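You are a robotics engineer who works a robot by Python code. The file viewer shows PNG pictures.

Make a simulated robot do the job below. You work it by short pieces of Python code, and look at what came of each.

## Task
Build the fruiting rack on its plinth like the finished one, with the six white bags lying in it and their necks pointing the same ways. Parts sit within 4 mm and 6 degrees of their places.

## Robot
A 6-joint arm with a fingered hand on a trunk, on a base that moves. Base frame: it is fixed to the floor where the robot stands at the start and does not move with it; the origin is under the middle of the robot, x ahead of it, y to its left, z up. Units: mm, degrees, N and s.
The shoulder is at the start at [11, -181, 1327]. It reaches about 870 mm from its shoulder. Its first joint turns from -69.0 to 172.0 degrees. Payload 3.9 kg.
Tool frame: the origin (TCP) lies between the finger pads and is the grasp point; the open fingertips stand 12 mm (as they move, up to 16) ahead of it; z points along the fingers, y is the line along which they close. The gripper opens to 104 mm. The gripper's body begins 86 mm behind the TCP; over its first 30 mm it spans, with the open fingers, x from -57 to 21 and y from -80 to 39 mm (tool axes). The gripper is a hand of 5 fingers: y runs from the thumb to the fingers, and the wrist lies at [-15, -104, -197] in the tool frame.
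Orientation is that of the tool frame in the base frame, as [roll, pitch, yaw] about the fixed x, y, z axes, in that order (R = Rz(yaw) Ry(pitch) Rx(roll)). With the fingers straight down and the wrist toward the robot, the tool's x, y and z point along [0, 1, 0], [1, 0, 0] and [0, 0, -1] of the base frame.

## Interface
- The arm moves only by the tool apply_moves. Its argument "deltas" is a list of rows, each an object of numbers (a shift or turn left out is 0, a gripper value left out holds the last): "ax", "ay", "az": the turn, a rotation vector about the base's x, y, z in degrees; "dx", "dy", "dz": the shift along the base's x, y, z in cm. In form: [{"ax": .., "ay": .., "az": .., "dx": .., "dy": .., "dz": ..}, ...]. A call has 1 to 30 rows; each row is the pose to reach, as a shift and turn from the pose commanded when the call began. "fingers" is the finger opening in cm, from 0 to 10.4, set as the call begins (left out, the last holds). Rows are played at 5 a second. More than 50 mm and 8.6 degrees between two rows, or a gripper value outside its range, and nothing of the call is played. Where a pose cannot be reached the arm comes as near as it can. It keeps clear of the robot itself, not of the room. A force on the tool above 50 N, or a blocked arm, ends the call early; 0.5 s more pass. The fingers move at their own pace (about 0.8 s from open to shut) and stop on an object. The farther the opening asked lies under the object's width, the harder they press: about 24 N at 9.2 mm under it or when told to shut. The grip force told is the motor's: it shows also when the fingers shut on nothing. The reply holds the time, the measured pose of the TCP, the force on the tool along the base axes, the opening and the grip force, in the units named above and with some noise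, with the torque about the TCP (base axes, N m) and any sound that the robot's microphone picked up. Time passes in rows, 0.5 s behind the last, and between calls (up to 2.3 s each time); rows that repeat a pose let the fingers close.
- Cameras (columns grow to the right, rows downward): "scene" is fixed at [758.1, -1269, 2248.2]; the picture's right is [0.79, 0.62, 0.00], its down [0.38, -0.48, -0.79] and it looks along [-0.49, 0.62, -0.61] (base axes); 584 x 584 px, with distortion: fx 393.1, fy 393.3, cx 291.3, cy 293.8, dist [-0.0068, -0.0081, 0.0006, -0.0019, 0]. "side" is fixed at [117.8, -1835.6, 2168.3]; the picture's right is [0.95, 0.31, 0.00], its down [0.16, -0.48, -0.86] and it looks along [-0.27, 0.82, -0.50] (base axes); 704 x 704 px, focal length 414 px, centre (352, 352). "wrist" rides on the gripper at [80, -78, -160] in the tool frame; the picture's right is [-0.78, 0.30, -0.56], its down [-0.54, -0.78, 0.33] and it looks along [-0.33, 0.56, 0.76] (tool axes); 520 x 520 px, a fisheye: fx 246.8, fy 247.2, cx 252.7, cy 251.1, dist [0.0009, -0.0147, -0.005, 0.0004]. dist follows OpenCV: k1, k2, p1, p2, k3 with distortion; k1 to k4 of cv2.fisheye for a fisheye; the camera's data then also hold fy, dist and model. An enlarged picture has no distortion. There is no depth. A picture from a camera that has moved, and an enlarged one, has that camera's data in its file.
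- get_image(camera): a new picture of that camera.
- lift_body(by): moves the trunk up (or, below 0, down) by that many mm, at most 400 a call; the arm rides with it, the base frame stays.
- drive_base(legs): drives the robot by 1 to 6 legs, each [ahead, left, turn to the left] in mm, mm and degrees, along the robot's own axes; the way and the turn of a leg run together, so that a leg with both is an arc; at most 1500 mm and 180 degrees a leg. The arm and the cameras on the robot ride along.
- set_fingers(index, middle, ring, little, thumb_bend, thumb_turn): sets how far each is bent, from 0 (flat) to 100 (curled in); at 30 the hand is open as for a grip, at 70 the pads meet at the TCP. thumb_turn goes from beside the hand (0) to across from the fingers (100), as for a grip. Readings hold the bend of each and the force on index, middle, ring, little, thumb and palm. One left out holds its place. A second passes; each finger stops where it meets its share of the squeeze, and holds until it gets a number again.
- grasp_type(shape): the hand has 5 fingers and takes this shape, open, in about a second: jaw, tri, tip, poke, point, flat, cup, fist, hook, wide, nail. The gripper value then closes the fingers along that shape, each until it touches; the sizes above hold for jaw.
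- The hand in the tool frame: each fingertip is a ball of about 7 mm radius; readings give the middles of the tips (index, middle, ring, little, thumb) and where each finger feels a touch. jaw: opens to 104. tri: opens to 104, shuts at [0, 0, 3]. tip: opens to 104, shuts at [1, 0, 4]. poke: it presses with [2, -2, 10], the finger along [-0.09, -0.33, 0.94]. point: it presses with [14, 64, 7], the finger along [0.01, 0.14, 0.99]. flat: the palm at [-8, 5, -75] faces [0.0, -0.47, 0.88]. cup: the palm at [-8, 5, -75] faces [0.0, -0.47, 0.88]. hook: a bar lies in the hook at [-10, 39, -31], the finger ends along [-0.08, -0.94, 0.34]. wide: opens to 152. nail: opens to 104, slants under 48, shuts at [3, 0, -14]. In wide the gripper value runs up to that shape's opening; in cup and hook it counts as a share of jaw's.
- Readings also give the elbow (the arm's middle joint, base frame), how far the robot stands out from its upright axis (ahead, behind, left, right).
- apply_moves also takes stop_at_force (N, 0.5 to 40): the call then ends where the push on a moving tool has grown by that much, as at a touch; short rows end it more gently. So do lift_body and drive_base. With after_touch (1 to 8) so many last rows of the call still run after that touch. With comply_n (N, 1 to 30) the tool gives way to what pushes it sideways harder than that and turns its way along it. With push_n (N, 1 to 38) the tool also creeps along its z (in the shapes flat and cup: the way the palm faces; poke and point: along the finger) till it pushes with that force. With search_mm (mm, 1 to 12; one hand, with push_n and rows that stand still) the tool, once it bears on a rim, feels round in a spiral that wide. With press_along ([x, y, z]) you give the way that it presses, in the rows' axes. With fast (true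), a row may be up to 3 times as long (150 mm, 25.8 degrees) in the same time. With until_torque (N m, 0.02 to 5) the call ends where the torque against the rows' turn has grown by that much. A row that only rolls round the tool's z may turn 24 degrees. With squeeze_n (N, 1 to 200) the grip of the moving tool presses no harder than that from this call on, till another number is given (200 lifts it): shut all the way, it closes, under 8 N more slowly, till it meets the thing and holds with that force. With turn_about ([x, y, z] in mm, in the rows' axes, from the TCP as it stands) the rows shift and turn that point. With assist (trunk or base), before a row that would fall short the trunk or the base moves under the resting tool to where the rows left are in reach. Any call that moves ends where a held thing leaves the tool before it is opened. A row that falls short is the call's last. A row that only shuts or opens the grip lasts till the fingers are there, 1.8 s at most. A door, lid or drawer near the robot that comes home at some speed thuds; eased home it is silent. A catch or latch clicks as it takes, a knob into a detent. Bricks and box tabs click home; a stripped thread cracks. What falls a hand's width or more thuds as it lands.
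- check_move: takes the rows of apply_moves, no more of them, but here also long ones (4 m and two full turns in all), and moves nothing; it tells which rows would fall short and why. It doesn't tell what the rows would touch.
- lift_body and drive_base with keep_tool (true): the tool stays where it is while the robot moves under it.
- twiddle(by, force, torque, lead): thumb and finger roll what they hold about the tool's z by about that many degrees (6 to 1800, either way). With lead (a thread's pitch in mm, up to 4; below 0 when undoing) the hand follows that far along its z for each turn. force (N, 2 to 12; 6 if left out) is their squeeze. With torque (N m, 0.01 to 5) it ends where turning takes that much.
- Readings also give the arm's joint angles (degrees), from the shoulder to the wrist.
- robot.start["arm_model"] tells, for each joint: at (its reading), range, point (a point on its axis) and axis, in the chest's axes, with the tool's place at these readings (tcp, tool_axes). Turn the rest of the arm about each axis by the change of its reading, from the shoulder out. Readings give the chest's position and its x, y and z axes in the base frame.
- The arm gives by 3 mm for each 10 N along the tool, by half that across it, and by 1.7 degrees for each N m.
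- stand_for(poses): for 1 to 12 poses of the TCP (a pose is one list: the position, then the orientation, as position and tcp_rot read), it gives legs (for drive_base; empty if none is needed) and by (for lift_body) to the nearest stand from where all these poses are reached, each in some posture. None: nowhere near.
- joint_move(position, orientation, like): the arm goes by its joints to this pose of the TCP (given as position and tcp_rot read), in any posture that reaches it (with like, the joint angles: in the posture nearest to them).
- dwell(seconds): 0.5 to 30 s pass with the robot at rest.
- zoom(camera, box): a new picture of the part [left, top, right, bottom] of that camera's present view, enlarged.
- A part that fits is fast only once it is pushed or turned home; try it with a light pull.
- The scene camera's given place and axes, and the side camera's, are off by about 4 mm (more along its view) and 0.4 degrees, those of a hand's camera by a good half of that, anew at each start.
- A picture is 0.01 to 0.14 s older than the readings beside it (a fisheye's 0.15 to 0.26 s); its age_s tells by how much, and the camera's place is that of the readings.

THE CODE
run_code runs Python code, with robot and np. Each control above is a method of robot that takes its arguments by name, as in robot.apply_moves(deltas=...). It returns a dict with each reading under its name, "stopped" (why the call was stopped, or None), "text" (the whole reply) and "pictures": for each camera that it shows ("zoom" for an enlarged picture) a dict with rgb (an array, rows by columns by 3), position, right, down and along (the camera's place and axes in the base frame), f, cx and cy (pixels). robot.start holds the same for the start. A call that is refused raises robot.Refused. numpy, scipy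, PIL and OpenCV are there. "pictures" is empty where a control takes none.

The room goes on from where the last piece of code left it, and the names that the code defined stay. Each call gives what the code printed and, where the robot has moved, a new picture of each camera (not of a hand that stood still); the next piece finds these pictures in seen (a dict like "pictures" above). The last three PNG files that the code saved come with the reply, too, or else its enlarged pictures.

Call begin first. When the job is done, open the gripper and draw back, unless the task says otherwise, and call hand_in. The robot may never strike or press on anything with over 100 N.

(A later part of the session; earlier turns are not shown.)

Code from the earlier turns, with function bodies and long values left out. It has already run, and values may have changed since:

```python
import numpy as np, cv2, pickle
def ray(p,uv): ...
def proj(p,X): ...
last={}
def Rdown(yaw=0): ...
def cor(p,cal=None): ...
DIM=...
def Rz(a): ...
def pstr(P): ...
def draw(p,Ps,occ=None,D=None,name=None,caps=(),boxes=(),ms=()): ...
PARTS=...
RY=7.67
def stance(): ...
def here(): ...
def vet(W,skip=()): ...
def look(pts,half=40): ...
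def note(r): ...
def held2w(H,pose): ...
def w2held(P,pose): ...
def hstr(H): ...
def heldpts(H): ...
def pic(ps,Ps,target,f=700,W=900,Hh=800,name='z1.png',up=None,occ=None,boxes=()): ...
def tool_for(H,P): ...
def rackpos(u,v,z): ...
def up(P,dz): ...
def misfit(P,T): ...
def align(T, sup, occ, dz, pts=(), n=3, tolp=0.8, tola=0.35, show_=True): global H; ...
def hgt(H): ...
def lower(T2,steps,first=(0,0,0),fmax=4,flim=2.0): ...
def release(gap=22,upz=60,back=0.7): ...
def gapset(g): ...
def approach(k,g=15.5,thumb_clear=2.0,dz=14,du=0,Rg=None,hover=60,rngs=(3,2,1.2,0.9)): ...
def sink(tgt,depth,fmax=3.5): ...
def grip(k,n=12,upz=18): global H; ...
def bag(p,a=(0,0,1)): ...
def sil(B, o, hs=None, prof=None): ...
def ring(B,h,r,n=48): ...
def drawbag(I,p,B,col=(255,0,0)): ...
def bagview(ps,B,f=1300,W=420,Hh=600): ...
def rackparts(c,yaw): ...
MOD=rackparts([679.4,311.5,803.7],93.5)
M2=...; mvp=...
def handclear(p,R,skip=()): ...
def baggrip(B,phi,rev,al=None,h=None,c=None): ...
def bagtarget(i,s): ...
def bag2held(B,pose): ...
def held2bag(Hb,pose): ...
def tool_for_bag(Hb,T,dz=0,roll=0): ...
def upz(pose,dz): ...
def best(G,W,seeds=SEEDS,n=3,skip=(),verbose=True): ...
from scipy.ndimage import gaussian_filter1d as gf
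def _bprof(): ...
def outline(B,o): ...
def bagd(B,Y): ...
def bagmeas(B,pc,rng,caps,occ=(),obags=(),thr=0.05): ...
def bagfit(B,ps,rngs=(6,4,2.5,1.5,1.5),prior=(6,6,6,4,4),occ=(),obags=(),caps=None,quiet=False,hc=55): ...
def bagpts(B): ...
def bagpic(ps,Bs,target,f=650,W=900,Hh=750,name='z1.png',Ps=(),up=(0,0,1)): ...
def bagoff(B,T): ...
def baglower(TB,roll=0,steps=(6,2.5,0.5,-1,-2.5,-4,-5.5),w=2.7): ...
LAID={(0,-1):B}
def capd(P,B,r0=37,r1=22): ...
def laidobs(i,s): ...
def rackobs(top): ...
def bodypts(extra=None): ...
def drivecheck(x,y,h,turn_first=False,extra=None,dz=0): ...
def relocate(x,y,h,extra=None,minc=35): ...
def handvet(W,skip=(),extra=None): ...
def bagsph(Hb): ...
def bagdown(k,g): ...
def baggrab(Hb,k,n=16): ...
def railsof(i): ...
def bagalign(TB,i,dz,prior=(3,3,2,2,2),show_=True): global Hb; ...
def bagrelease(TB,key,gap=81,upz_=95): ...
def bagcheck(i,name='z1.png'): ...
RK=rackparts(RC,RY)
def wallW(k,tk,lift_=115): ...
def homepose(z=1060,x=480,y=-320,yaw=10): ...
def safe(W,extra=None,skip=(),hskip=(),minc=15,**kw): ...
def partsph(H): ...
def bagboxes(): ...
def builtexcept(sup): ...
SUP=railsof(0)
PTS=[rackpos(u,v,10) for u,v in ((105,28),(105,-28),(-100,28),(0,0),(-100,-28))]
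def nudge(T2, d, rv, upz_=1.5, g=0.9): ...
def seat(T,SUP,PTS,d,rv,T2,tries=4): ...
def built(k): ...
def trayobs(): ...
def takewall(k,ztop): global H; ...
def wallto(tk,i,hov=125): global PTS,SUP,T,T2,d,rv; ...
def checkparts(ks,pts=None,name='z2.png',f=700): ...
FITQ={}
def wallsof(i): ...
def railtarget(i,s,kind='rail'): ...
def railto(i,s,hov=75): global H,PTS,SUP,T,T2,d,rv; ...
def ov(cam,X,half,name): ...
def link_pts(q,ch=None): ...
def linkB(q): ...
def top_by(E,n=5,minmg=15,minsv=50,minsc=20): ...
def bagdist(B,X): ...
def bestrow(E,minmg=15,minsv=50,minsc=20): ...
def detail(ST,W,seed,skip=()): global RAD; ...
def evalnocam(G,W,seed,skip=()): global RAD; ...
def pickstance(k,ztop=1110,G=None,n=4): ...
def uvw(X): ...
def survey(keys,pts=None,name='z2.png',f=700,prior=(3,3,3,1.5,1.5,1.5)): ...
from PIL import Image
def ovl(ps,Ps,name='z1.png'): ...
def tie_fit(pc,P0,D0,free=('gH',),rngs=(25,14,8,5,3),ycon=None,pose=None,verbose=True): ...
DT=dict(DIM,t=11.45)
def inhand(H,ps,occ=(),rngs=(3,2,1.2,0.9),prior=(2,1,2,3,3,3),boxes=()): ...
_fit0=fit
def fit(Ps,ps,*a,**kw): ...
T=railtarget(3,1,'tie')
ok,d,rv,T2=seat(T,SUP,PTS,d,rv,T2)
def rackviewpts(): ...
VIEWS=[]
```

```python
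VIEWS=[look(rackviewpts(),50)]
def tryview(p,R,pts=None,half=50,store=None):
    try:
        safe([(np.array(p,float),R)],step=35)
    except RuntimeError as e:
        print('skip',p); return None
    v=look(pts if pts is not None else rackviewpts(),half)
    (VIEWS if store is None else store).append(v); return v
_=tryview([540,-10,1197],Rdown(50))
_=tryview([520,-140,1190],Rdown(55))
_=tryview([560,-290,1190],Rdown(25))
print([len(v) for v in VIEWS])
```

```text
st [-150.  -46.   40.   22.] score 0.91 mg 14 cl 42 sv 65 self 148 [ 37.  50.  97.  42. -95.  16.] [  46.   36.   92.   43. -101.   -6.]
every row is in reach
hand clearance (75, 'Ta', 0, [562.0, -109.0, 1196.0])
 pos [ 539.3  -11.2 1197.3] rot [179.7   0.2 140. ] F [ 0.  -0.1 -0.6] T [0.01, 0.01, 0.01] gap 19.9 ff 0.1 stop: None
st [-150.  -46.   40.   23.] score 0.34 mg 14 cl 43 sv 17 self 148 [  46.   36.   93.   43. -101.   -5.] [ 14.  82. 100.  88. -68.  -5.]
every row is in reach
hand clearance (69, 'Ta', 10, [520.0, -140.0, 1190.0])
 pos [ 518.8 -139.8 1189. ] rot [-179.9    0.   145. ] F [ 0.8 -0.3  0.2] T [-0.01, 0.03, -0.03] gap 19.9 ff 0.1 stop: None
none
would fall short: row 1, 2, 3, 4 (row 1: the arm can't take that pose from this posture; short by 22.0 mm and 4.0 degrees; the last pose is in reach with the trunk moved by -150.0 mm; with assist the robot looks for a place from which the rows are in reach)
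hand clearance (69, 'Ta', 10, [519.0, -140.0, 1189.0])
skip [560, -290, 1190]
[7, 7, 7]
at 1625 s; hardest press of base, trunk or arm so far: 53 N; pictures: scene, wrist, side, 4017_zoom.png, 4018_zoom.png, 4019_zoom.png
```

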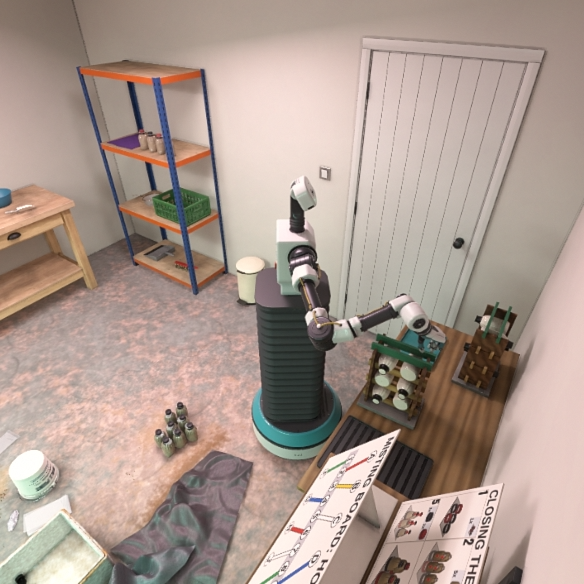

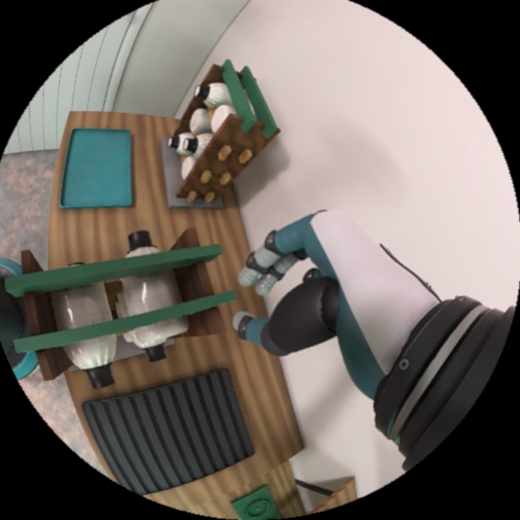

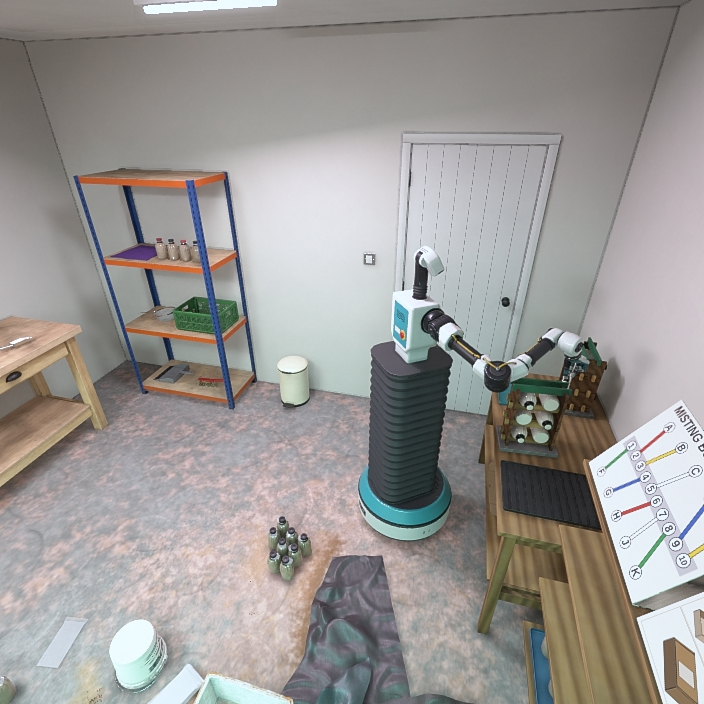

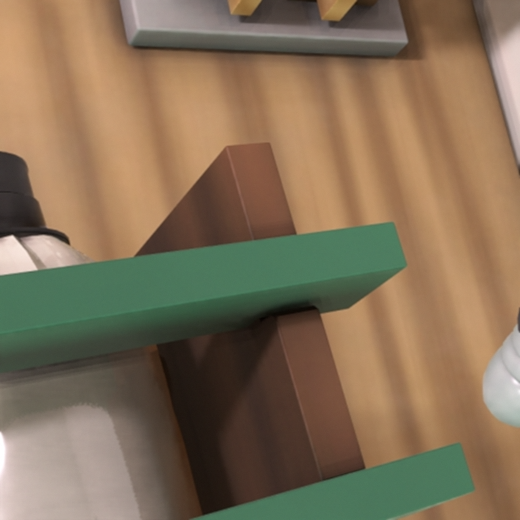

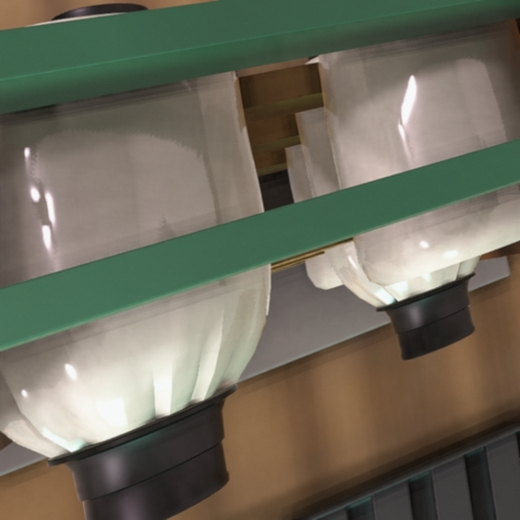

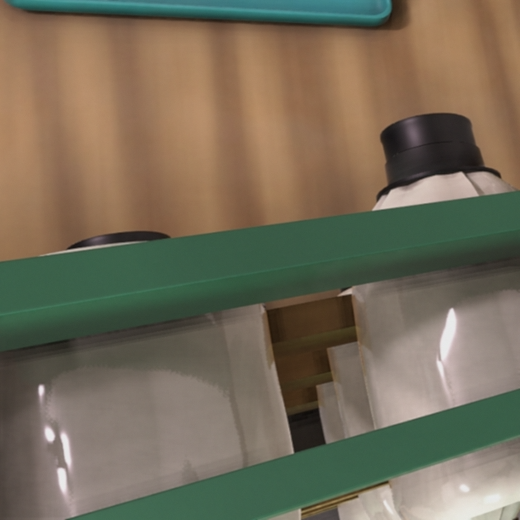

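```python
allps=[p for v in VIEWS for p in v]
def offs(P,N):
    dd=P['p']-N['p']; Rr=Rz(RY) if np.shape(Rz(RY))==(3,3) else None
    from scipy.spatial.transform import Rotation as Rot
    Rr=Rot.from_euler('z',RY,degrees=True).as_matrix()
    dR=P['R']@N['R'].T
    rv=Rot.from_matrix(dR).as_rotvec(degrees=True)
    return (Rr.T@dd).round(1),(Rr.T@rv).round(1)
DIM['t']=11.45
for k in ('Ta','Tb','W2a','W2b'):
    occ=[PARTS[j] for j in PARTS if j!=k]
    for nm,pp in [('all',allps)]+[(str(i),v) for i,v in enumerate(VIEWS)]:
        Q=_fit0([PARTS[k]],pp,occ=occ,prior=(3,3,3,1.5,1.5,1.5),boxes=bagboxes(),quiet=True,caps=None if nm!='all' else [])[0]
        N=dict(RK[k]); 
        if (Q['R'][:,0]@N['R'][:,0])<0: N['R']=N['R']@np.diag([-1,-1,1])
        print(k,nm,*offs(Q,N),FITQ['n'],round(FITQ['inl'],2))
DIM['t']=12.0
```

```text
Ta all [-2.6 -0.3  6.6] [4.  1.9 0.5] 147 0.82
Ta 0 [-1.1  0.3  1.5] [-0.2 -0.2  0.2] 194 0.99
Ta 1 [-3.3  1.6  3.9] [-0.7 -0.3  0.4] 167 0.98
Ta 2 [-4.5 -0.8  8.1] [0.2 1.6 0.3] 238 0.73
Tb all [-2.6 -0.6  5.3] [-1.3 -1.2  1. ] 141 0.53
Tb 0 [-2.6  0.6  6.2] [-1.6 -0.7 -0.1] 178 0.9
Tb 1 [-2.7  1.   2.9] [-0.3 -0.5  0. ] 190 0.91
Tb 2 [-0.3 -0.2  0.3] [0.  0.7 0.2] 253 0.94
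W2a all [-0.1  0.3 -0. ] [-0.2 -0.2 -0.1] 13 1.0
W2a 0 [-0.1  0.3 -0. ] [-0.2 -0.2 -0.1] 13 1.0
W2a 1 [ 0.  0. -0.] [ 0.  -0.   0.1] 9 1.0
W2a 2 [-1.1 -0.5 -0. ] [-0.7 -0.5  0.2] 131 0.94
W2b all [-0.5 -0.1  1.3] [-0.   0.2 -0.2] 124 0.67
W2b 0 [-0.2 -0.1  0.9] [0.6 0.3 0.1] 125 0.93
W2b 1 [-1.   0.   0.3] [-0.2 -0.  -0. ] 116 0.73
W2b 2 [-1.  -0.3 -0.5] [ 0.1 -0.2  0. ] 143 0.8
at 1625 s; hardest press of base, trunk or arm so far: 53 N; pictures: none, as the robot has not moved
```

```python
zs=[cor(p) for p in allps if not p.get('model')]
for k in ('Ta','Tb'):
    Q,Dq=tie_fit(zs,PARTS[k],DT,free=('t',),rngs=(14,9,6),pose=here(),verbose=False)
    print(k,*offs(Q,PARTS[k]),Dq['t'])
    for i,v in enumerate(VIEWS):
        Q,Dq=tie_fit([cor(p) for p in v if not p.get('model')],PARTS[k],DT,free=('t',),rngs=(14,9,6),pose=here(),verbose=False)
        print('   view',i,*offs(Q,PARTS[k]),round(Dq['t'],2))
NOM=[PARTS[k] for k in ('Ta','Tb','W2a','W2b')]
sel=[VIEWS[2][1],VIEWS[2][2],VIEWS[2][3],VIEWS[2][4],VIEWS[1][3],VIEWS[1][4]]
ims=[draw(cor(p),NOM,NOM,DIM) for p in sel]
W_=Image.new('RGB',(1560,1040))
for j,i in enumerate(ims): W_.paste(i,((j%3)*520,(j//3)*520))
W_.save('z1.png')
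```

```text
Ta [-1.3 -0.3 -0.2] [-0.  -0.   0.2] 11.698163400596597
   view 0 [25.4  1.1  2.4] [-13.4  22.7  -4.1] 11.88
   view 1 [-1.6 -0.2  0.4] [-0.7 -0.2  0.3] 11.56
   view 2 [ 4.8 -0.3 -5.1] [1.  2.3 0.4] 12.44
Tb [-0.7  0.2 -0.5] [-1.4  0.  -0. ] 11.818620450001218
   view 0 [ 10.8  -1.2 -28.4] [-1.8  0.2 -0.1] 13.31
   view 1 [ 1.   1.6 -7.9] [-12.6  -1.5   0.3] 18.57
   view 2 [ 120.9   34.3 -134.1] [10.7 22.2  4.7] 25.0
at 1625 s; hardest press of base, trunk or arm so far: 53 N; pictures: z1.png
```

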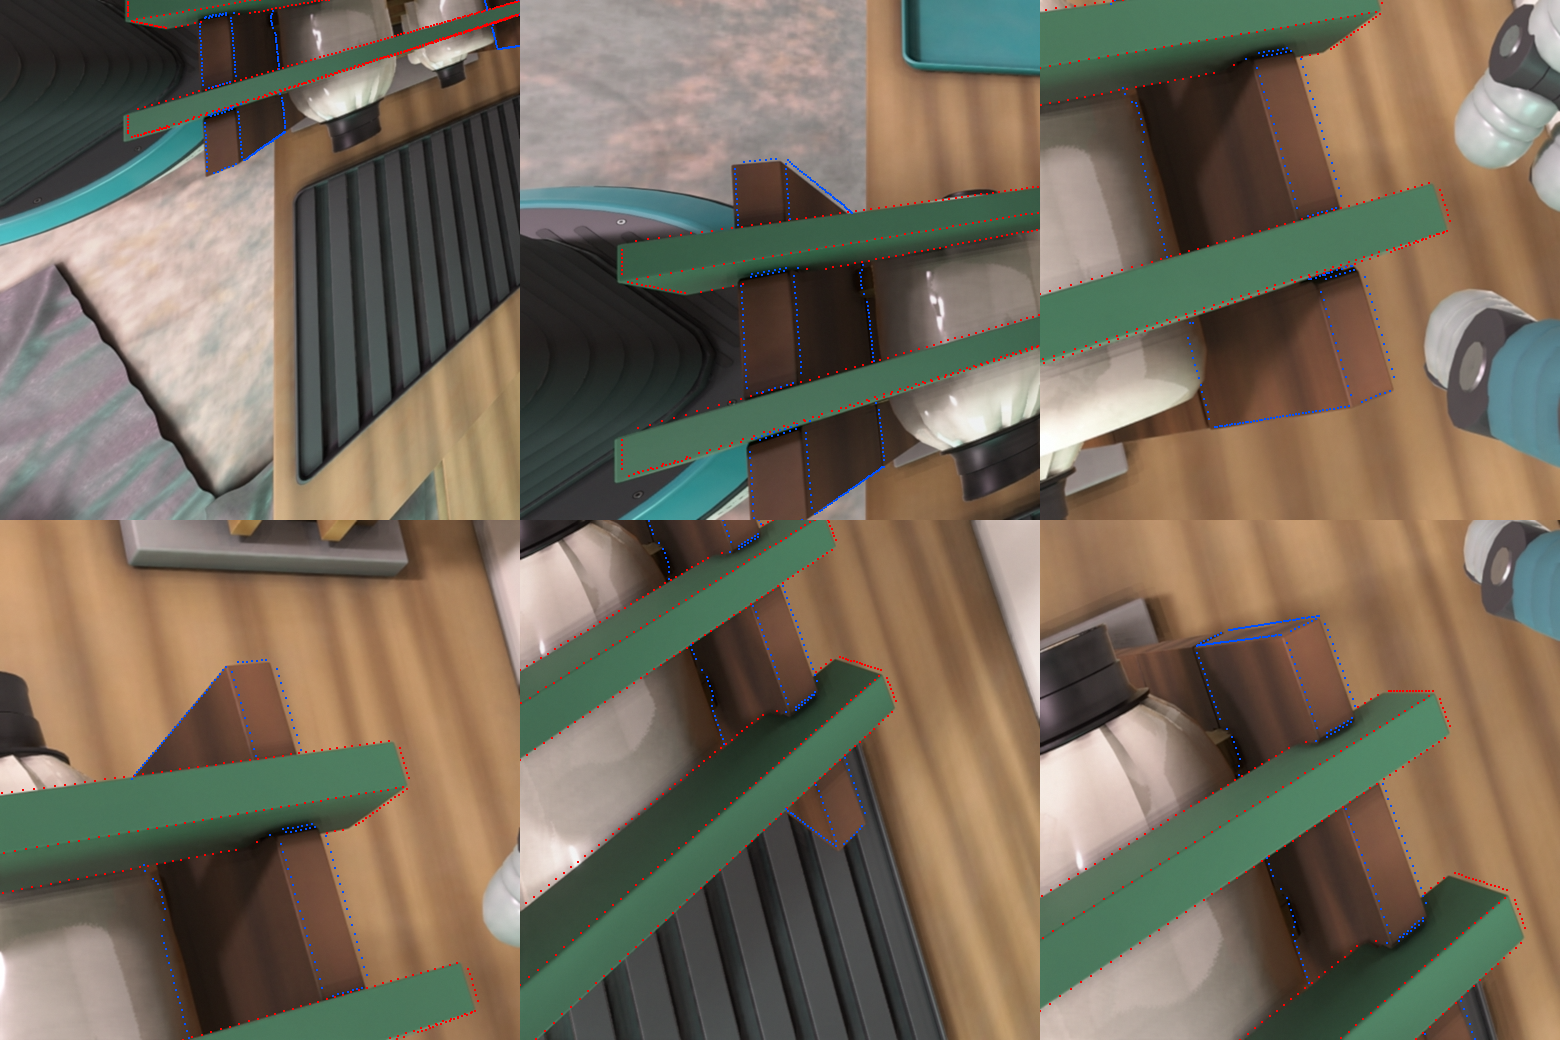

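```python
def short(d,n=6):
    return {k:(np.round(v,1).tolist() if isinstance(v,np.ndarray) and v.size<10 else (type(v).__name__ if not isinstance(v,(int,float,str)) else v)) for k,v in d.items()}
print(short(MOD)); print(short(M2))
for k,v in LAID.items(): print(k,short(v), short(bagtarget(*k)))
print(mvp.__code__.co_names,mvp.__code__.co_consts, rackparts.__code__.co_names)
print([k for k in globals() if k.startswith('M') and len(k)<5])
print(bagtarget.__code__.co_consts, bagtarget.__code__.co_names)
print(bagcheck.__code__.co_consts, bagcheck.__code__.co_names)
```

```text
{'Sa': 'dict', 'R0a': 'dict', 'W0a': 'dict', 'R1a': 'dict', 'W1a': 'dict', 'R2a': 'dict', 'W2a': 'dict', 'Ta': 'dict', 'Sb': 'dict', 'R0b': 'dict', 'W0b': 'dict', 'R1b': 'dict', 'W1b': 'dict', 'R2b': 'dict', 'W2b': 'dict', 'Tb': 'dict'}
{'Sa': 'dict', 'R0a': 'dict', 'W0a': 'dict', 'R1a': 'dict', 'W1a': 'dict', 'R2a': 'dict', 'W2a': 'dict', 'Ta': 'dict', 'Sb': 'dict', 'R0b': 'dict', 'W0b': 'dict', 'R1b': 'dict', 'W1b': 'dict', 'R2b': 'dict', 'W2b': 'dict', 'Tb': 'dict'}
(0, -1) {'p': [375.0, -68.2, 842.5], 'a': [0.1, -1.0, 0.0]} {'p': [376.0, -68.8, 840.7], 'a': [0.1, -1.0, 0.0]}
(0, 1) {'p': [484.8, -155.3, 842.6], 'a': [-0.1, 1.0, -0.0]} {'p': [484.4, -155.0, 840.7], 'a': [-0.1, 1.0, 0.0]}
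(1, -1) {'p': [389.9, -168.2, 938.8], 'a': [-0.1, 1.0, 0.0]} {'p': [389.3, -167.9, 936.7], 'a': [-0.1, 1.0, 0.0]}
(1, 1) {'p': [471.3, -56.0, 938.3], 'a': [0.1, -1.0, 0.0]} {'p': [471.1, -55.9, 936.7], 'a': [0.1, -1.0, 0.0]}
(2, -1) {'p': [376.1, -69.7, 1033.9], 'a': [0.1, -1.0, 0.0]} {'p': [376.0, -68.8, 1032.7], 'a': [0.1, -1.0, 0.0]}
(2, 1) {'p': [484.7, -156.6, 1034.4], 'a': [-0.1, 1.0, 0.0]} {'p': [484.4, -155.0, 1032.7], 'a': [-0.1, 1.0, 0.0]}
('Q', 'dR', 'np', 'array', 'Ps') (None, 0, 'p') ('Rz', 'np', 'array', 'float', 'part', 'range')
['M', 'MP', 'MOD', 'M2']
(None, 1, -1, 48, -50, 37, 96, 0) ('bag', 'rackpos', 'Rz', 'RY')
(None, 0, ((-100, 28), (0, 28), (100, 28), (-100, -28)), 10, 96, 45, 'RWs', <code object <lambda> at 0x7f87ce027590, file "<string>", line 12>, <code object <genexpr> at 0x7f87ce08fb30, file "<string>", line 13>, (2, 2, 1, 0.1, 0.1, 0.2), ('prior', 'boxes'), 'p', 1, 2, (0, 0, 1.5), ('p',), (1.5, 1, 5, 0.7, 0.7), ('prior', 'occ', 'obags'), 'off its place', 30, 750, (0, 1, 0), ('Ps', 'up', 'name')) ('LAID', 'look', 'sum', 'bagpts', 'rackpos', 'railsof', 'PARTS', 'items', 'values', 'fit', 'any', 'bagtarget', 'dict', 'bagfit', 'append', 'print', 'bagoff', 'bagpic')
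at 1625 s; hardest press of base, trunk or arm so far: 53 N; pictures: none, as the robot has not moved
```

```python
for k in ('Sa','Sb','R0a','R0b','Ta','Tb','W2a','W2b'): print(k,pstr(MOD[k]),'|',pstr(M2[k]))
mc=(MOD['Ta']['p']+MOD['Tb']['p'])/2; print(mc)
ptsM=[mc+np.array([dx,dy,dz]) for dx,dy,dz in ((-40,0,-60),(-40,0,-160),(-40,0,-260),(30,-60,-60),(30,-60,-200),(-60,60,-60))]
psM=look(ptsM,90)
Ms=list(MOD.values())
pic(psM,Ms,mc+np.array([0,0,-150]),f=1500,W=900,Hh=1000,name='z1.png',up=(0,0,1))
```

```text
Sa sill p=[685.5  211.69 803.7 ] yaw -176.50 pitch 0.00 roll 0.00 | sill p=[686.03 211.52 803.44] yaw -176.54 pitch -0.01 roll 0.03
Sb sill p=[673.3  411.31 803.7 ] yaw -176.50 pitch 0.00 roll 0.00 | sill p=[673.95 411.15 803.34] yaw -176.54 pitch -0.01 roll 0.03
R0a rail p=[707.35 313.21 821.7 ] yaw -86.50 pitch 0.00 roll 0.00 | rail p=[707.94 313.04 821.38] yaw -86.54 pitch -0.03 roll -0.01
R0b rail p=[651.45 309.79 821.7 ] yaw -86.50 pitch 0.00 roll 0.00 | rail p=[652.04 309.65 821.39] yaw -86.54 pitch -0.03 roll -0.01
Ta tie p=[ 707.35  313.21 1109.7 ] yaw -86.50 pitch 0.00 roll 0.00 | tie p=[ 707.97  313.18 1109.38] yaw -86.54 pitch -0.03 roll -0.01
Tb tie p=[ 651.45  309.79 1109.7 ] yaw -86.50 pitch 0.00 roll 0.00 | tie p=[ 652.07  309.8  1109.39] yaw -86.54 pitch -0.03 roll -0.01
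W2a wall p=[ 685.5   211.69 1091.7 ] yaw -176.50 pitch 0.00 roll 0.00 | wall p=[ 686.06  211.67 1091.44] yaw -176.54 pitch -0.01 roll 0.03
W2b wall p=[ 673.3   411.31 1091.7 ] yaw -176.50 pitch 0.00 roll 0.00 | wall p=[ 673.98  411.3  1091.34] yaw -176.54 pitch -0.01 roll 0.03
[ 679.4  311.5 1109.7]
at 1626 s; hardest press of base, trunk or arm so far: 53 N; pictures: scene, wrist, side, z1.png
```

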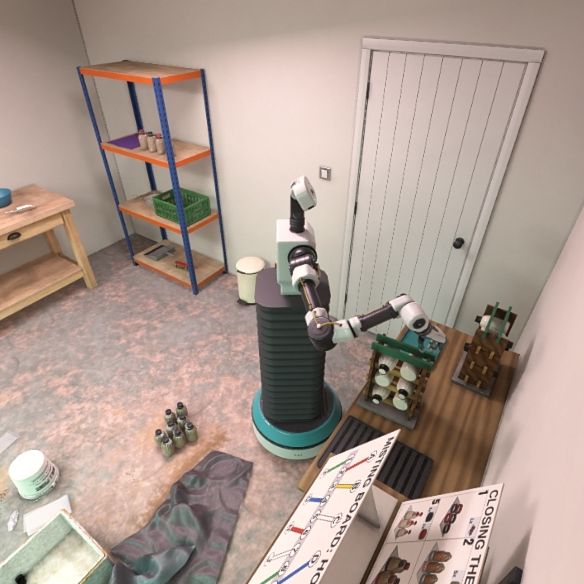

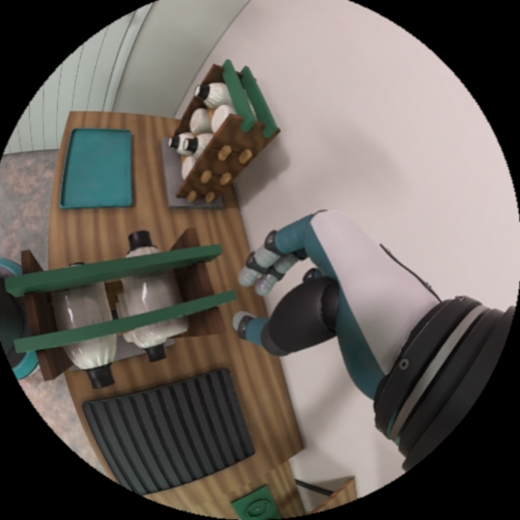

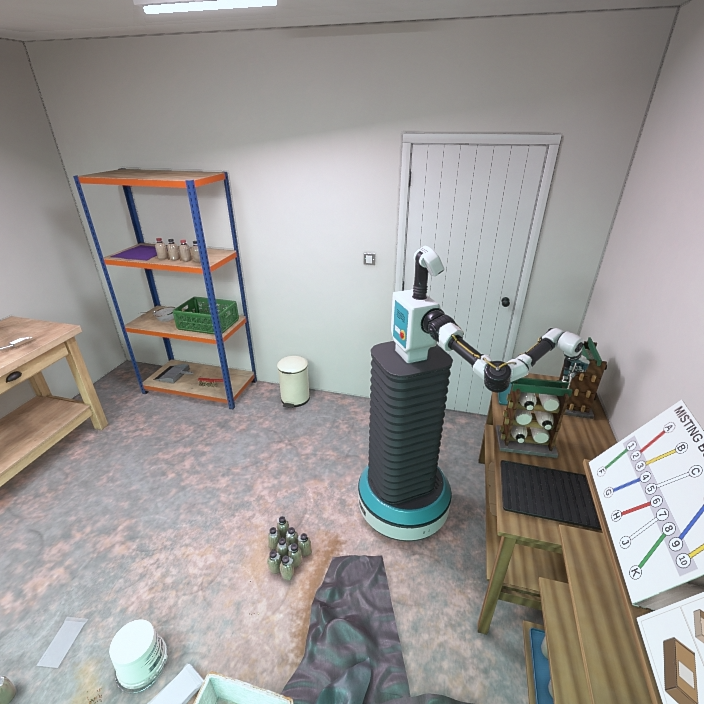

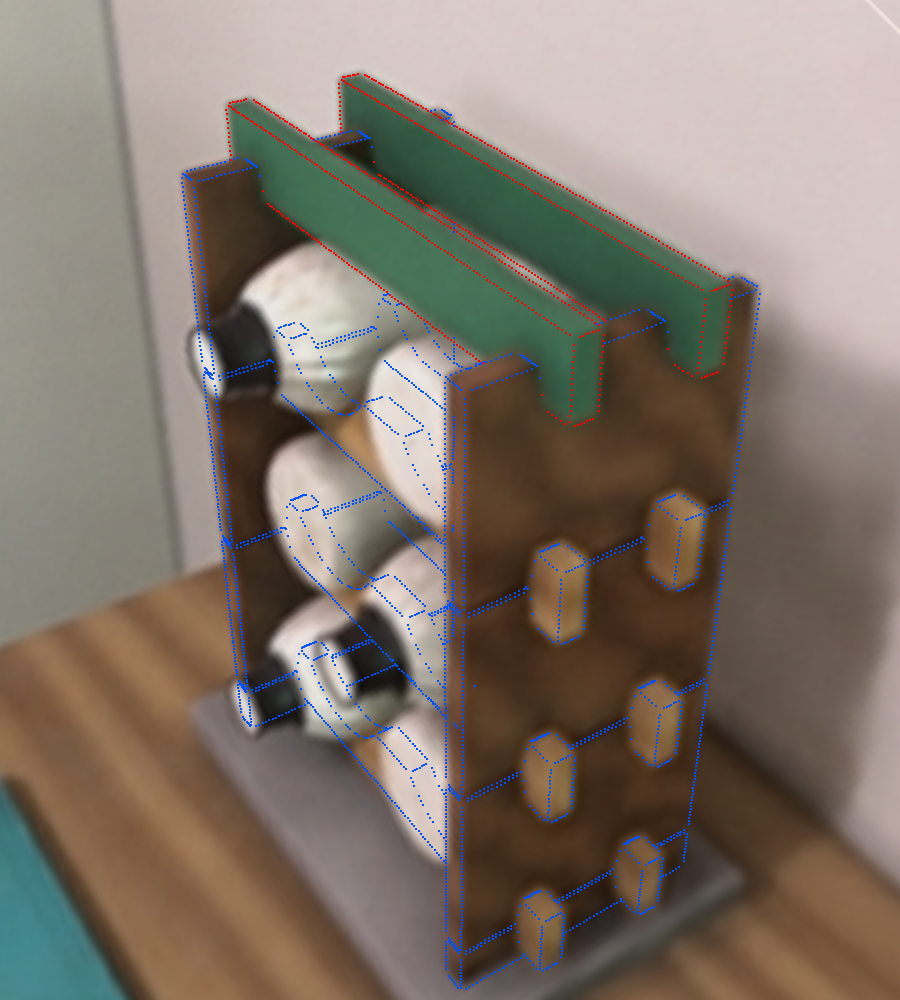

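```python
from scipy.spatial.transform import Rotation as Rot
Mq=_fit0(Ms,psM,prior=(3,3,3,0.5,0.5,0.5),boxes=())
MQ=dict(zip(MOD.keys(),Mq))
mcq=(MQ['Sa']['p']+MQ['Sb']['p'])/2
Rm=MQ['Ta']['R']; print(mcq, pstr(MQ['Ta']))
Rr=Rot.from_euler('z',RY,degrees=True).as_matrix()
RCv=rackpos(0,0,0)
def tomodel(B):
    return bag(mcq+Rm@(Rr.T@(B['p']-RCv)), Rm@(Rr.T@B['a']))
MB={k:tomodel(v) for k,v in LAID.items()}
bagpic(psM,list(MB.values()),mc+np.array([-30,0,-160]),f=2000,W=900,Hh=1000,name='z1.png')
for k,Bm in MB.items():
    Bf=bagfit(Bm,psM,occ=Mq,obags=[b for j,b in MB.items() if j!=k],prior=(4,4,4,1,1),quiet=True)
    print(k,'model bag (u,v,z)',(Rm.T@(Bf['p']-mcq)).round(1),(Rm.T@Bf['a']).round(2),'| mine',(Rr.T@(LAID[k]['p']-RCv)).round(1))
```

```text
fit n 1754 inl 0.64 med 0.25 x [-1.6  -1.62 -0.59  0.11 -0.05  0.1 ] sd [0.08 0.12 0.1  0.02 0.02 0.02] 
    sill p=[687.06 213.1  803.31] yaw -176.40 pitch -0.05 roll 0.11
[680.79 312.9  803.11] tie p=[ 708.96  315.28 1109.09] yaw -86.40 pitch -0.11 roll -0.05
(0, -1) model bag (u,v,z) [-49.5  48.7  36.2] [ 0.01 -1.    0.  ] | mine [-48.9  50.7  38.8]
(0, 1) model bag (u,v,z) [ 48.4 -51.3  38.9] [ 0.01  1.   -0.01] | mine [ 48.3 -50.2  38.9]
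(1, -1) model bag (u,v,z) [-45.7 -52.6 135.9] [0. 1. 0.] | mine [-47.5 -50.4 135.1]
(1, 1) model bag (u,v,z) [ 47.7  48.3 133.1] [ 0.01 -1.    0.01] | mine [ 48.2  49.9 134.6]
(2, -1) model bag (u,v,z) [-48.4  48.5 230.3] [ 0.01 -1.   -0.  ] | mine [-48.   49.  230.2]
(2, 1) model bag (u,v,z) [ 49.5 -51.9 231.4] [-0.  1.  0.] | mine [ 48.  -51.6 230.7]
at 1626 s; hardest press of base, trunk or arm so far: 53 N; pictures: z1.png
```

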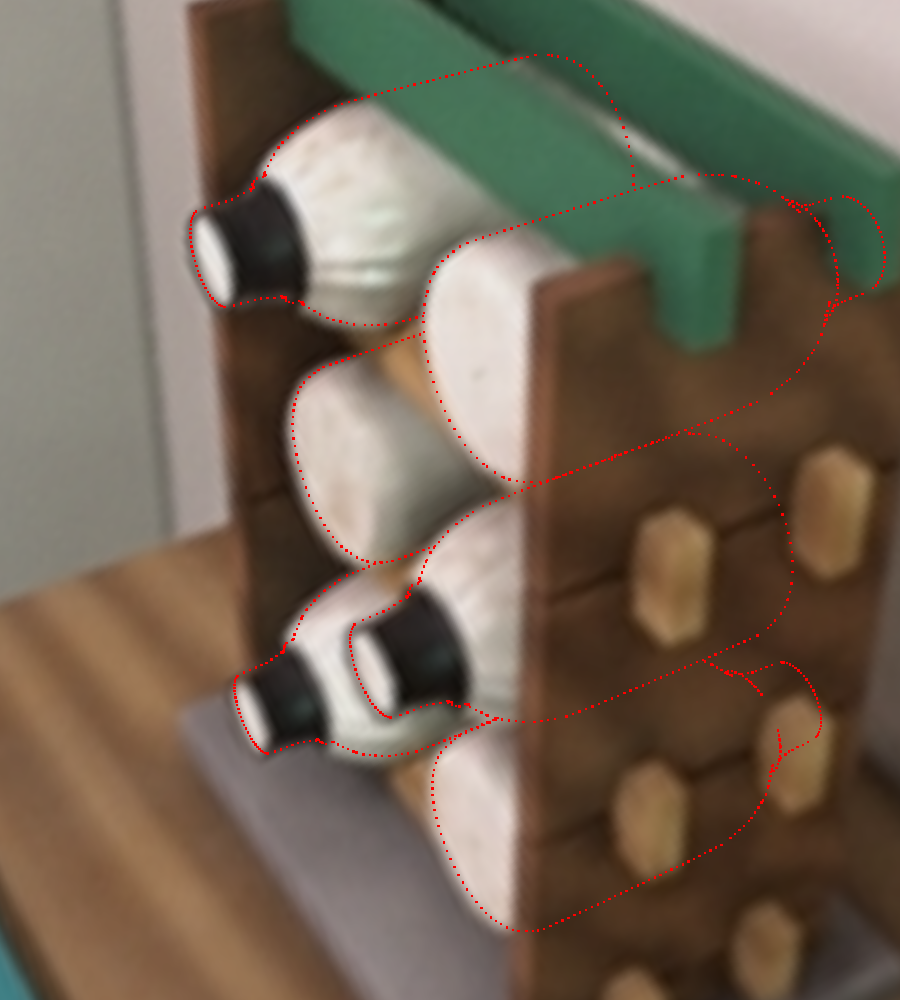

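```python
print(stance(), here()[0], last['joint angles'])
print('drive check',drivecheck(-150,-60,15))
relocate(-150,-60,15)
print(stance(), here()[0], here()[1].as_euler('xyz',degrees=True))
for p_,y_ in (([470,-470,1050],60),([450,-460,1000],70),([470,-450,1000],85)):
    print(p_,y_); vet([(np.array(p_,float),Rdown(y_))]); handvet([(np.array(p_,float),Rdown(y_))])
```

```text
[-149.6  -45.5   39.5   23.4] [ 519.  -140.1 1189.4] [19.3, 76.3, 0.0, 100.8, 82.8, -74.7, -4.2]
drive check ((69, 'Ta'), True, array([ 419.17, -423.35, 1189.4 ]))
drive clearance (69, 'Ta') True tool ends at [ 419.17 -423.35 1189.4 ]
drive [-157.1, -61.5, 15.5] pos [ 422.9 -421.1 1190. ] rot [-179.9   -0.2  120.9] F [-0.4  0.9 -0.4] T [0.01, -0.01, 0.04] gap 19.9 ff 0.0 stop: None
[-157.1  -61.5   15.5   22.9] [ 422.9 -421.1 1190. ] [-179.9   -0.2  120.9]
[470, -470, 1050] 60
st [-157.  -62.   16.   23.] score 0.60 mg 21 cl 265 sv 30 self 169 [ 21.  75.  98.  82. -76.  -6.] [ 51.  47.  44.  65. -94. -72.]
every row is in reach
hand clearance (133, 'shelf', 5, [470.0, -470.0, 1050.0])
[450, -460, 1000] 70
st [-157.  -62.   16.   23.] score 0.50 mg 20 cl 254 sv 25 self 166 [ 21.  75.  98.  82. -76.  -6.] [ 50.  45.  39.  65. -95. -85.]
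every row is in reach
hand clearance (138, 'shelf', 5, [450.0, -460.0, 1000.0])
[470, -450, 1000] 85
none
would fall short: row 7 (row 7: the arm is stretched; short by 27.0 mm and 7.0 degrees; the last pose is in reach with the trunk moved by -200.0 mm; with assist the robot looks for a place from which the rows are in reach)
hand clearance (143, 'shelf', 5, [470.0, -450.0, 1000.0])
at 1628 s; hardest press of base, trunk or arm so far: 53 N; pictures: scene, wrist, side
```

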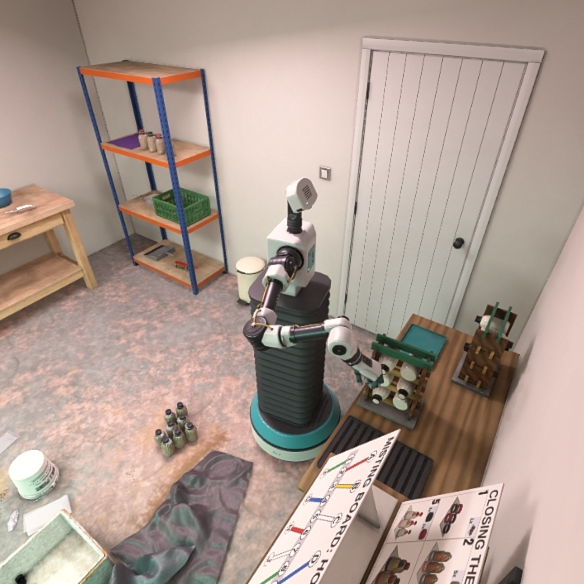

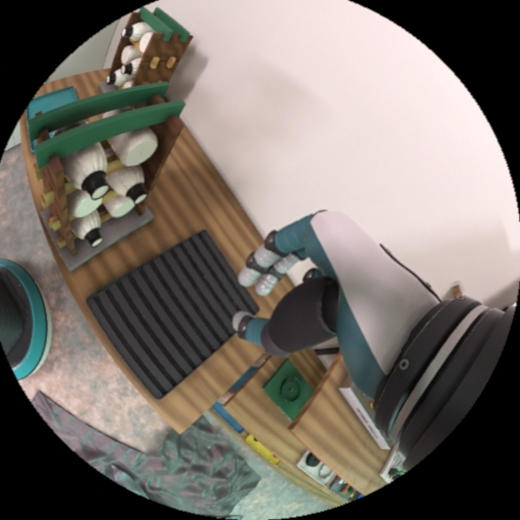

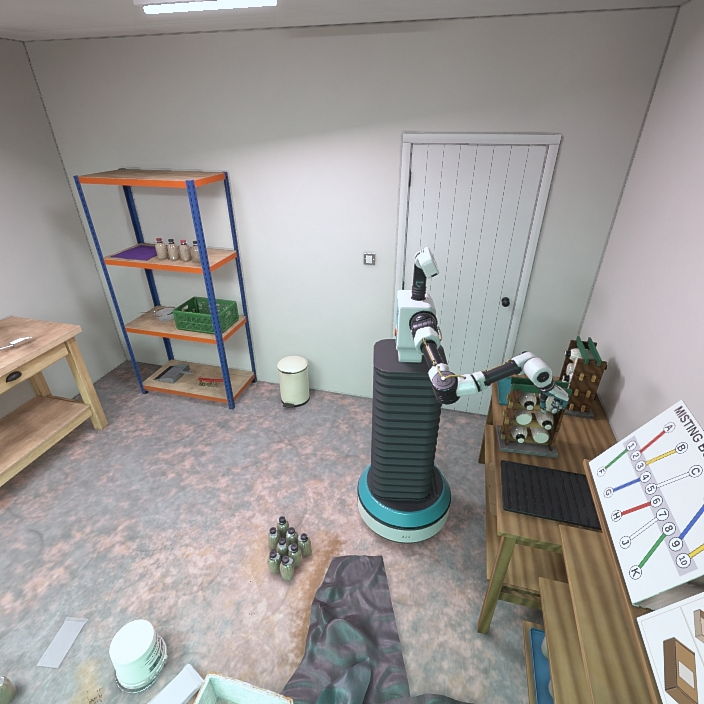

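```python
ptsR=[rackpos(u,-50,z) for u in (-70,70) for z in (20,135,250)]
SIDE=[look(ptsR,75)]
_=tryview([430,-400,1010],Rdown(50),pts=ptsR,half=70,store=SIDE)
keys=[k for k in PARTS]
for n_,v in enumerate(SIDE):
    Qs=_fit0([PARTS[k] for k in keys],v,prior=(3,3,3,0.5,0.5,0.5),boxes=bagboxes())
    Q=dict(zip(keys,Qs))
    c0=(Q['sillL']['p']+Q['sillR']['p'])/2-((PARTS['sillL']['p']+PARTS['sillR']['p'])/2-RCv)
    Rq=Q['Ta']['R']@PARTS['Ta']['R'].T@Rr
    for k,B_ in LAID.items():
        Bf=bagfit(B_,v,occ=Qs,obags=[b for j,b in LAID.items() if j!=k],prior=(2,4,2,1.5,1.5),quiet=True)
        print(n_,k,(Rq.T@(Bf['p']-c0)).round(1),(Rq.T@Bf['a']).round(3))
bagpic(v,list(LAID.values()),rackpos(0,-30,140),f=950,W=900,Hh=1000,name='z1.png',Ps=Qs)
```

```text
st [-157.  -62.   16.   23.] score 0.59 mg 40 cl 340 sv 29 self 161 [ 20.  75.  99.  83. -75.  -6.] [ 18.  54.  83.  76. -75. -40.]
every row is in reach
hand clearance (151, 'laid2-1', 9, [430.0, -400.0, 1010.0])
 pos [ 429.8 -398.3 1010.1] rot [180.   0. 140.] F [-0.2  0.7  0.5] T [-0.01, 0.01, -0.02] gap 19.9 ff 0.0 stop: None
fit n 1846 inl 0.67 med 0.21 x [-0.03 -0.77 -0.92 -0.21  0.05  0.19] sd [0.06 0.03 0.09 0.01 0.02 0.02] 
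    sill p=[ 332.33 -125.5   802.43] yaw 97.88 pitch 0.05 roll -0.19
0 (0, -1) [-48.2  48.7  38. ] [-0. -1. -0.]
0 (0, 1) [ 47.6 -52.6  38.5] [ 0.01  1.   -0.01]
0 (1, -1) [-48.9 -52.  133.9] [0.01 1.   0.01]
0 (1, 1) [ 47.2  48.6 133.4] [ 0.01 -1.   -0.  ]
0 (2, -1) [-47.7  47.6 231.4] [ 0.01 -1.   -0.01]
0 (2, 1) [ 48.4 -53.6 229.9] [-0.02  1.    0.01]
fit n 1685 inl 0.73 med 0.17 x [ 1.    0.22 -0.23 -0.13  0.13  0.03] sd [0.05 0.03 0.04 0.01 0.02 0.02] 
    sill p=[ 331.03 -124.57  803.25] yaw 97.72 pitch 0.13 roll -0.12
1 (0, -1) [-48.4  49.1  36.9] [ 0.   -1.   -0.01]
1 (0, 1) [ 47.4 -53.4  39.6] [ 0.    1.   -0.01]
1 (1, -1) [-49.2 -53.5 135.4] [0.   1.   0.01]
1 (1, 1) [ 46.6  48.  134.9] [ 0.01 -1.   -0.01]
1 (2, -1) [-48.   48.5 228.2] [ 0.01 -1.    0.  ]
1 (2, 1) [ 47.3 -54.  230.3] [ 0.    1.   -0.01]
at 1631 s; hardest press of base, trunk or arm so far: 53 N; pictures: scene, wrist, side, z1.png
```

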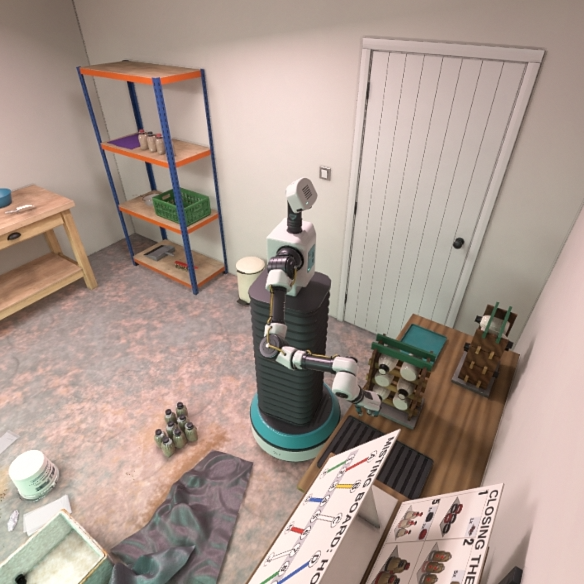

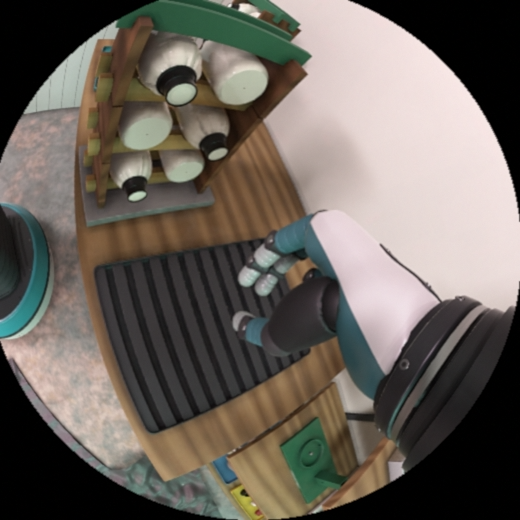

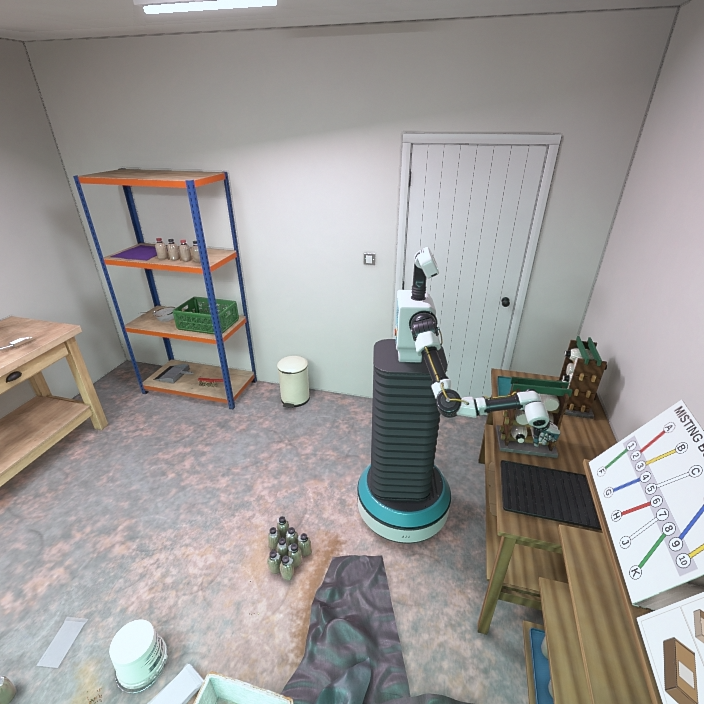

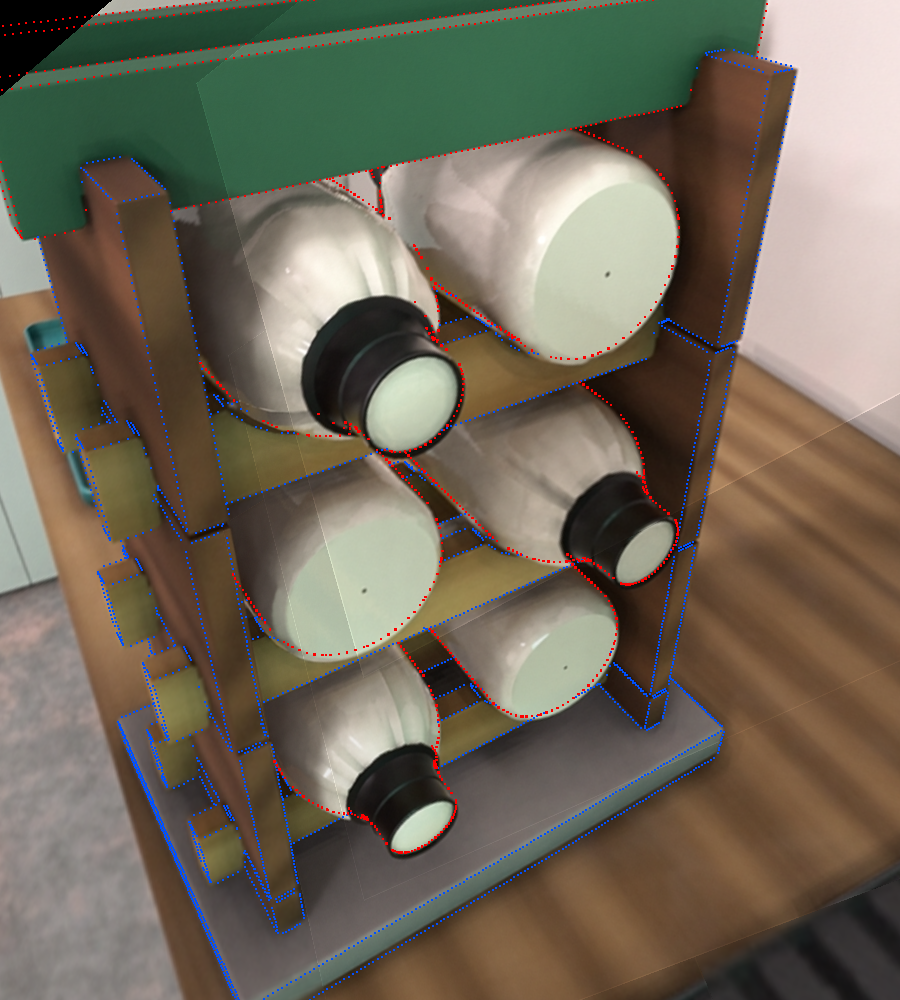

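```python
def rackframe(v):
    Qs=_fit0([PARTS[k] for k in keys],v,prior=(3,3,3,0.5,0.5,0.5),boxes=bagboxes(),quiet=True)
    Q=dict(zip(keys,Qs))
    dR=Q['Ta']['R']@PARTS['Ta']['R'].T
    c0=Q['sillL']['p']+dR@(RCv-PARTS['sillL']['p'])
    return c0,dR@Rr
def dotray(v,X,half=12,tag=None,sig=1.0):
    # fresh search in the best zoom picture
    best=None
    for p in v:
        if p.get('model'): continue
        pcx=cor(p); u=np.array(proj(pcx,X)).ravel()
        m=min(u[0],u[1],519-u[0],519-u[1])
        if best is None or m>best[0]: best=(m,pcx,u)
    m,pcx,u=best
    sc=pcx['f']/np.linalg.norm(X-np.array(pcx['position']))
    L=gf(pcx['rgb'].astype(float).mean(2),sig); Lb=gf(L,sig*5)
    D=Lb-L; r=int(half*sc)
    yy,xx=np.mgrid[0:520,0:520]; M_=((xx-u[0])**2+(yy-u[1])**2<r*r)
    j=np.unravel_index(np.argmax(np.where(M_,D,-99)),D.shape)
    M2_=((xx-j[1])**2+(yy-j[0])**2<(3.5*sig)**2); w=np.where(M2_,np.maximum(D-0.4*D[j],0),0)
    uv=np.array([(w*xx).sum(),(w*yy).sum()])/w.sum()
    d_=np.array(ray(pcx,uv)).ravel()
    return np.array(pcx['position'],float),d_[-3:]/np.linalg.norm(d_[-3:]),D[j],sc
FR=[rackframe(v) for v in SIDE]
for k,(u_,z_) in {(0,1):(48,38.7),(1,-1):(-48,134.7),(2,1):(48,230.7)}.items():
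    L_=[]
    for v,(c0,Rq) in zip(SIDE,FR):
        o,d_,cst,sc=dotray(v,c0+Rq@np.array([u_,-51,z_]),sig=1.3)
        o=Rq.T@(o-c0); d_=Rq.T@d_
        t=(z_-o[2])/d_[2]; L_.append((o,d_))
        print(k,'on axis height:',(o+t*d_).round(1),'dir',d_.round(2),'contrast',round(cst,1),'px/mm',round(sc,1))
    A=sum(np.eye(3)-np.outer(d_,d_) for o,d_ in L_); b=sum((np.eye(3)-np.outer(d_,d_))@o for o,d_ in L_)
    print('   triangulated',np.linalg.solve(A,b).round(1))
for k,(u_,z_) in {(1,-1):(-48,134.7),(2,1):(48,230.7)}.items():
    o,d_,cst,sc=dotray(psM,mcq+Rm@np.array([u_,-51,z_]),half=9,sig=2.0)
    o=Rm.T@(o-mcq); d_=Rm.T@d_
    print('model',k,(o+(z_-o[2])/d_[2]*d_).round(1),(o+(u_-o[0])/d_[0]*d_).round(1),d_.round(2),round(cst,1),round(sc,1))
```

```text
(0, 1) on axis height: [ 48.2 -52.1  38.7] dir [ 0.34  0.35 -0.87] contrast 16.0 px/mm 0.9
(0, 1) on axis height: [ 47.9 -52.6  38.7] dir [ 0.45  0.5  -0.74] contrast 41.5 px/mm 1.6
   triangulated [ 49.  -51.4  36.9]
(1, -1) on axis height: [-48.3 -51.9 134.7] dir [ 0.22  0.44 -0.87] contrast 32.4 px/mm 1.1
(1, -1) on axis height: [-48.7 -52.8 134.7] dir [ 0.31  0.66 -0.68] contrast 73.5 px/mm 2.1
   triangulated [-47.8 -50.9 132.7]
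(2, 1) on axis height: [ 47.5 -53.4 230.7] dir [ 0.47  0.48 -0.74] contrast 28.7 px/mm 1.2
(2, 1) on axis height: [ 46.1 -55.2 230.7] dir [ 0.61  0.68 -0.41] contrast 67.8 px/mm 1.9
   triangulated [ 48.7 -52.3 229. ]
code221:22: RuntimeWarning: invalid value encountered in divide
  uv=np.array([(w*xx).sum(),(w*yy).sum()])/w.sum()
model (1, -1) [nan nan nan] [nan nan nan] [nan nan nan] -10.9 0.7
model (2, 1) [ 48.7 -51.1 230.7] [ 48.  -50.6 230.1] [-0.71  0.44 -0.55] 2.8 0.9
at 1631 s; hardest press of base, trunk or arm so far: 53 N; pictures: none, as the robot has not moved
```

```python
for n_,v in enumerate(VIEWS):
    c0,Rq=rackframe(v)
    print('view',n_,'camera',(Rq.T@(np.array(cor(v[1])['position'])-c0)).round(0),'frame shift',(c0-RCv).round(1))
    Qs=[dict(PARTS[k],p=c0+Rq@Rr.T@(PARTS[k]['p']-RCv),R=Rq@Rr.T@PARTS[k]['R']) for k in keys]
    for k in ((2,-1),(2,1)):
        Bf=bagfit(LAID[k],v,occ=Qs,obags=[b for j,b in LAID.items() if j!=k],prior=(2,4,1,1.5,1.5),quiet=True)
        print('  ',k,(Rq.T@(Bf['p']-c0)).round(1),(Rq.T@Bf['a']).round(3))
v=VIEWS[2]
bagpic(v,[LAID[(2,-1)],LAID[(2,1)]],rackpos(0,0,230),f=1200,W=1000,Hh=900,name='z1.png',up=(0,1,0))
```

```text
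view 0 camera [ 33.  41. 549.] frame shift [ 0.6 -0.4  0.6]
   (2, -1) [-47.   49.  229.6] [ 0.   -1.    0.01]
   (2, 1) [ 48.1 -52.4 229.9] [0. 1. 0.]
view 1 camera [  9.  94. 549.] frame shift [-0.7 -0.3  0.5]
   (2, -1) [-46.8  49.5 230.8] [ 0.   -1.    0.01]
   (2, 1) [ 48.4 -52.5 228.7] [ 0.    1.   -0.01]
view 2 camera [-27. -39. 543.] frame shift [-0.8 -0.4  0.1]
   (2, -1) [-47.1  48.8 231. ] [ 0. -1.  0.]
   (2, 1) [ 48.2 -52.1 229.4] [-0.    1.    0.01]
at 1631 s; hardest press of base, trunk or arm so far: 53 N; pictures: z1.png
```

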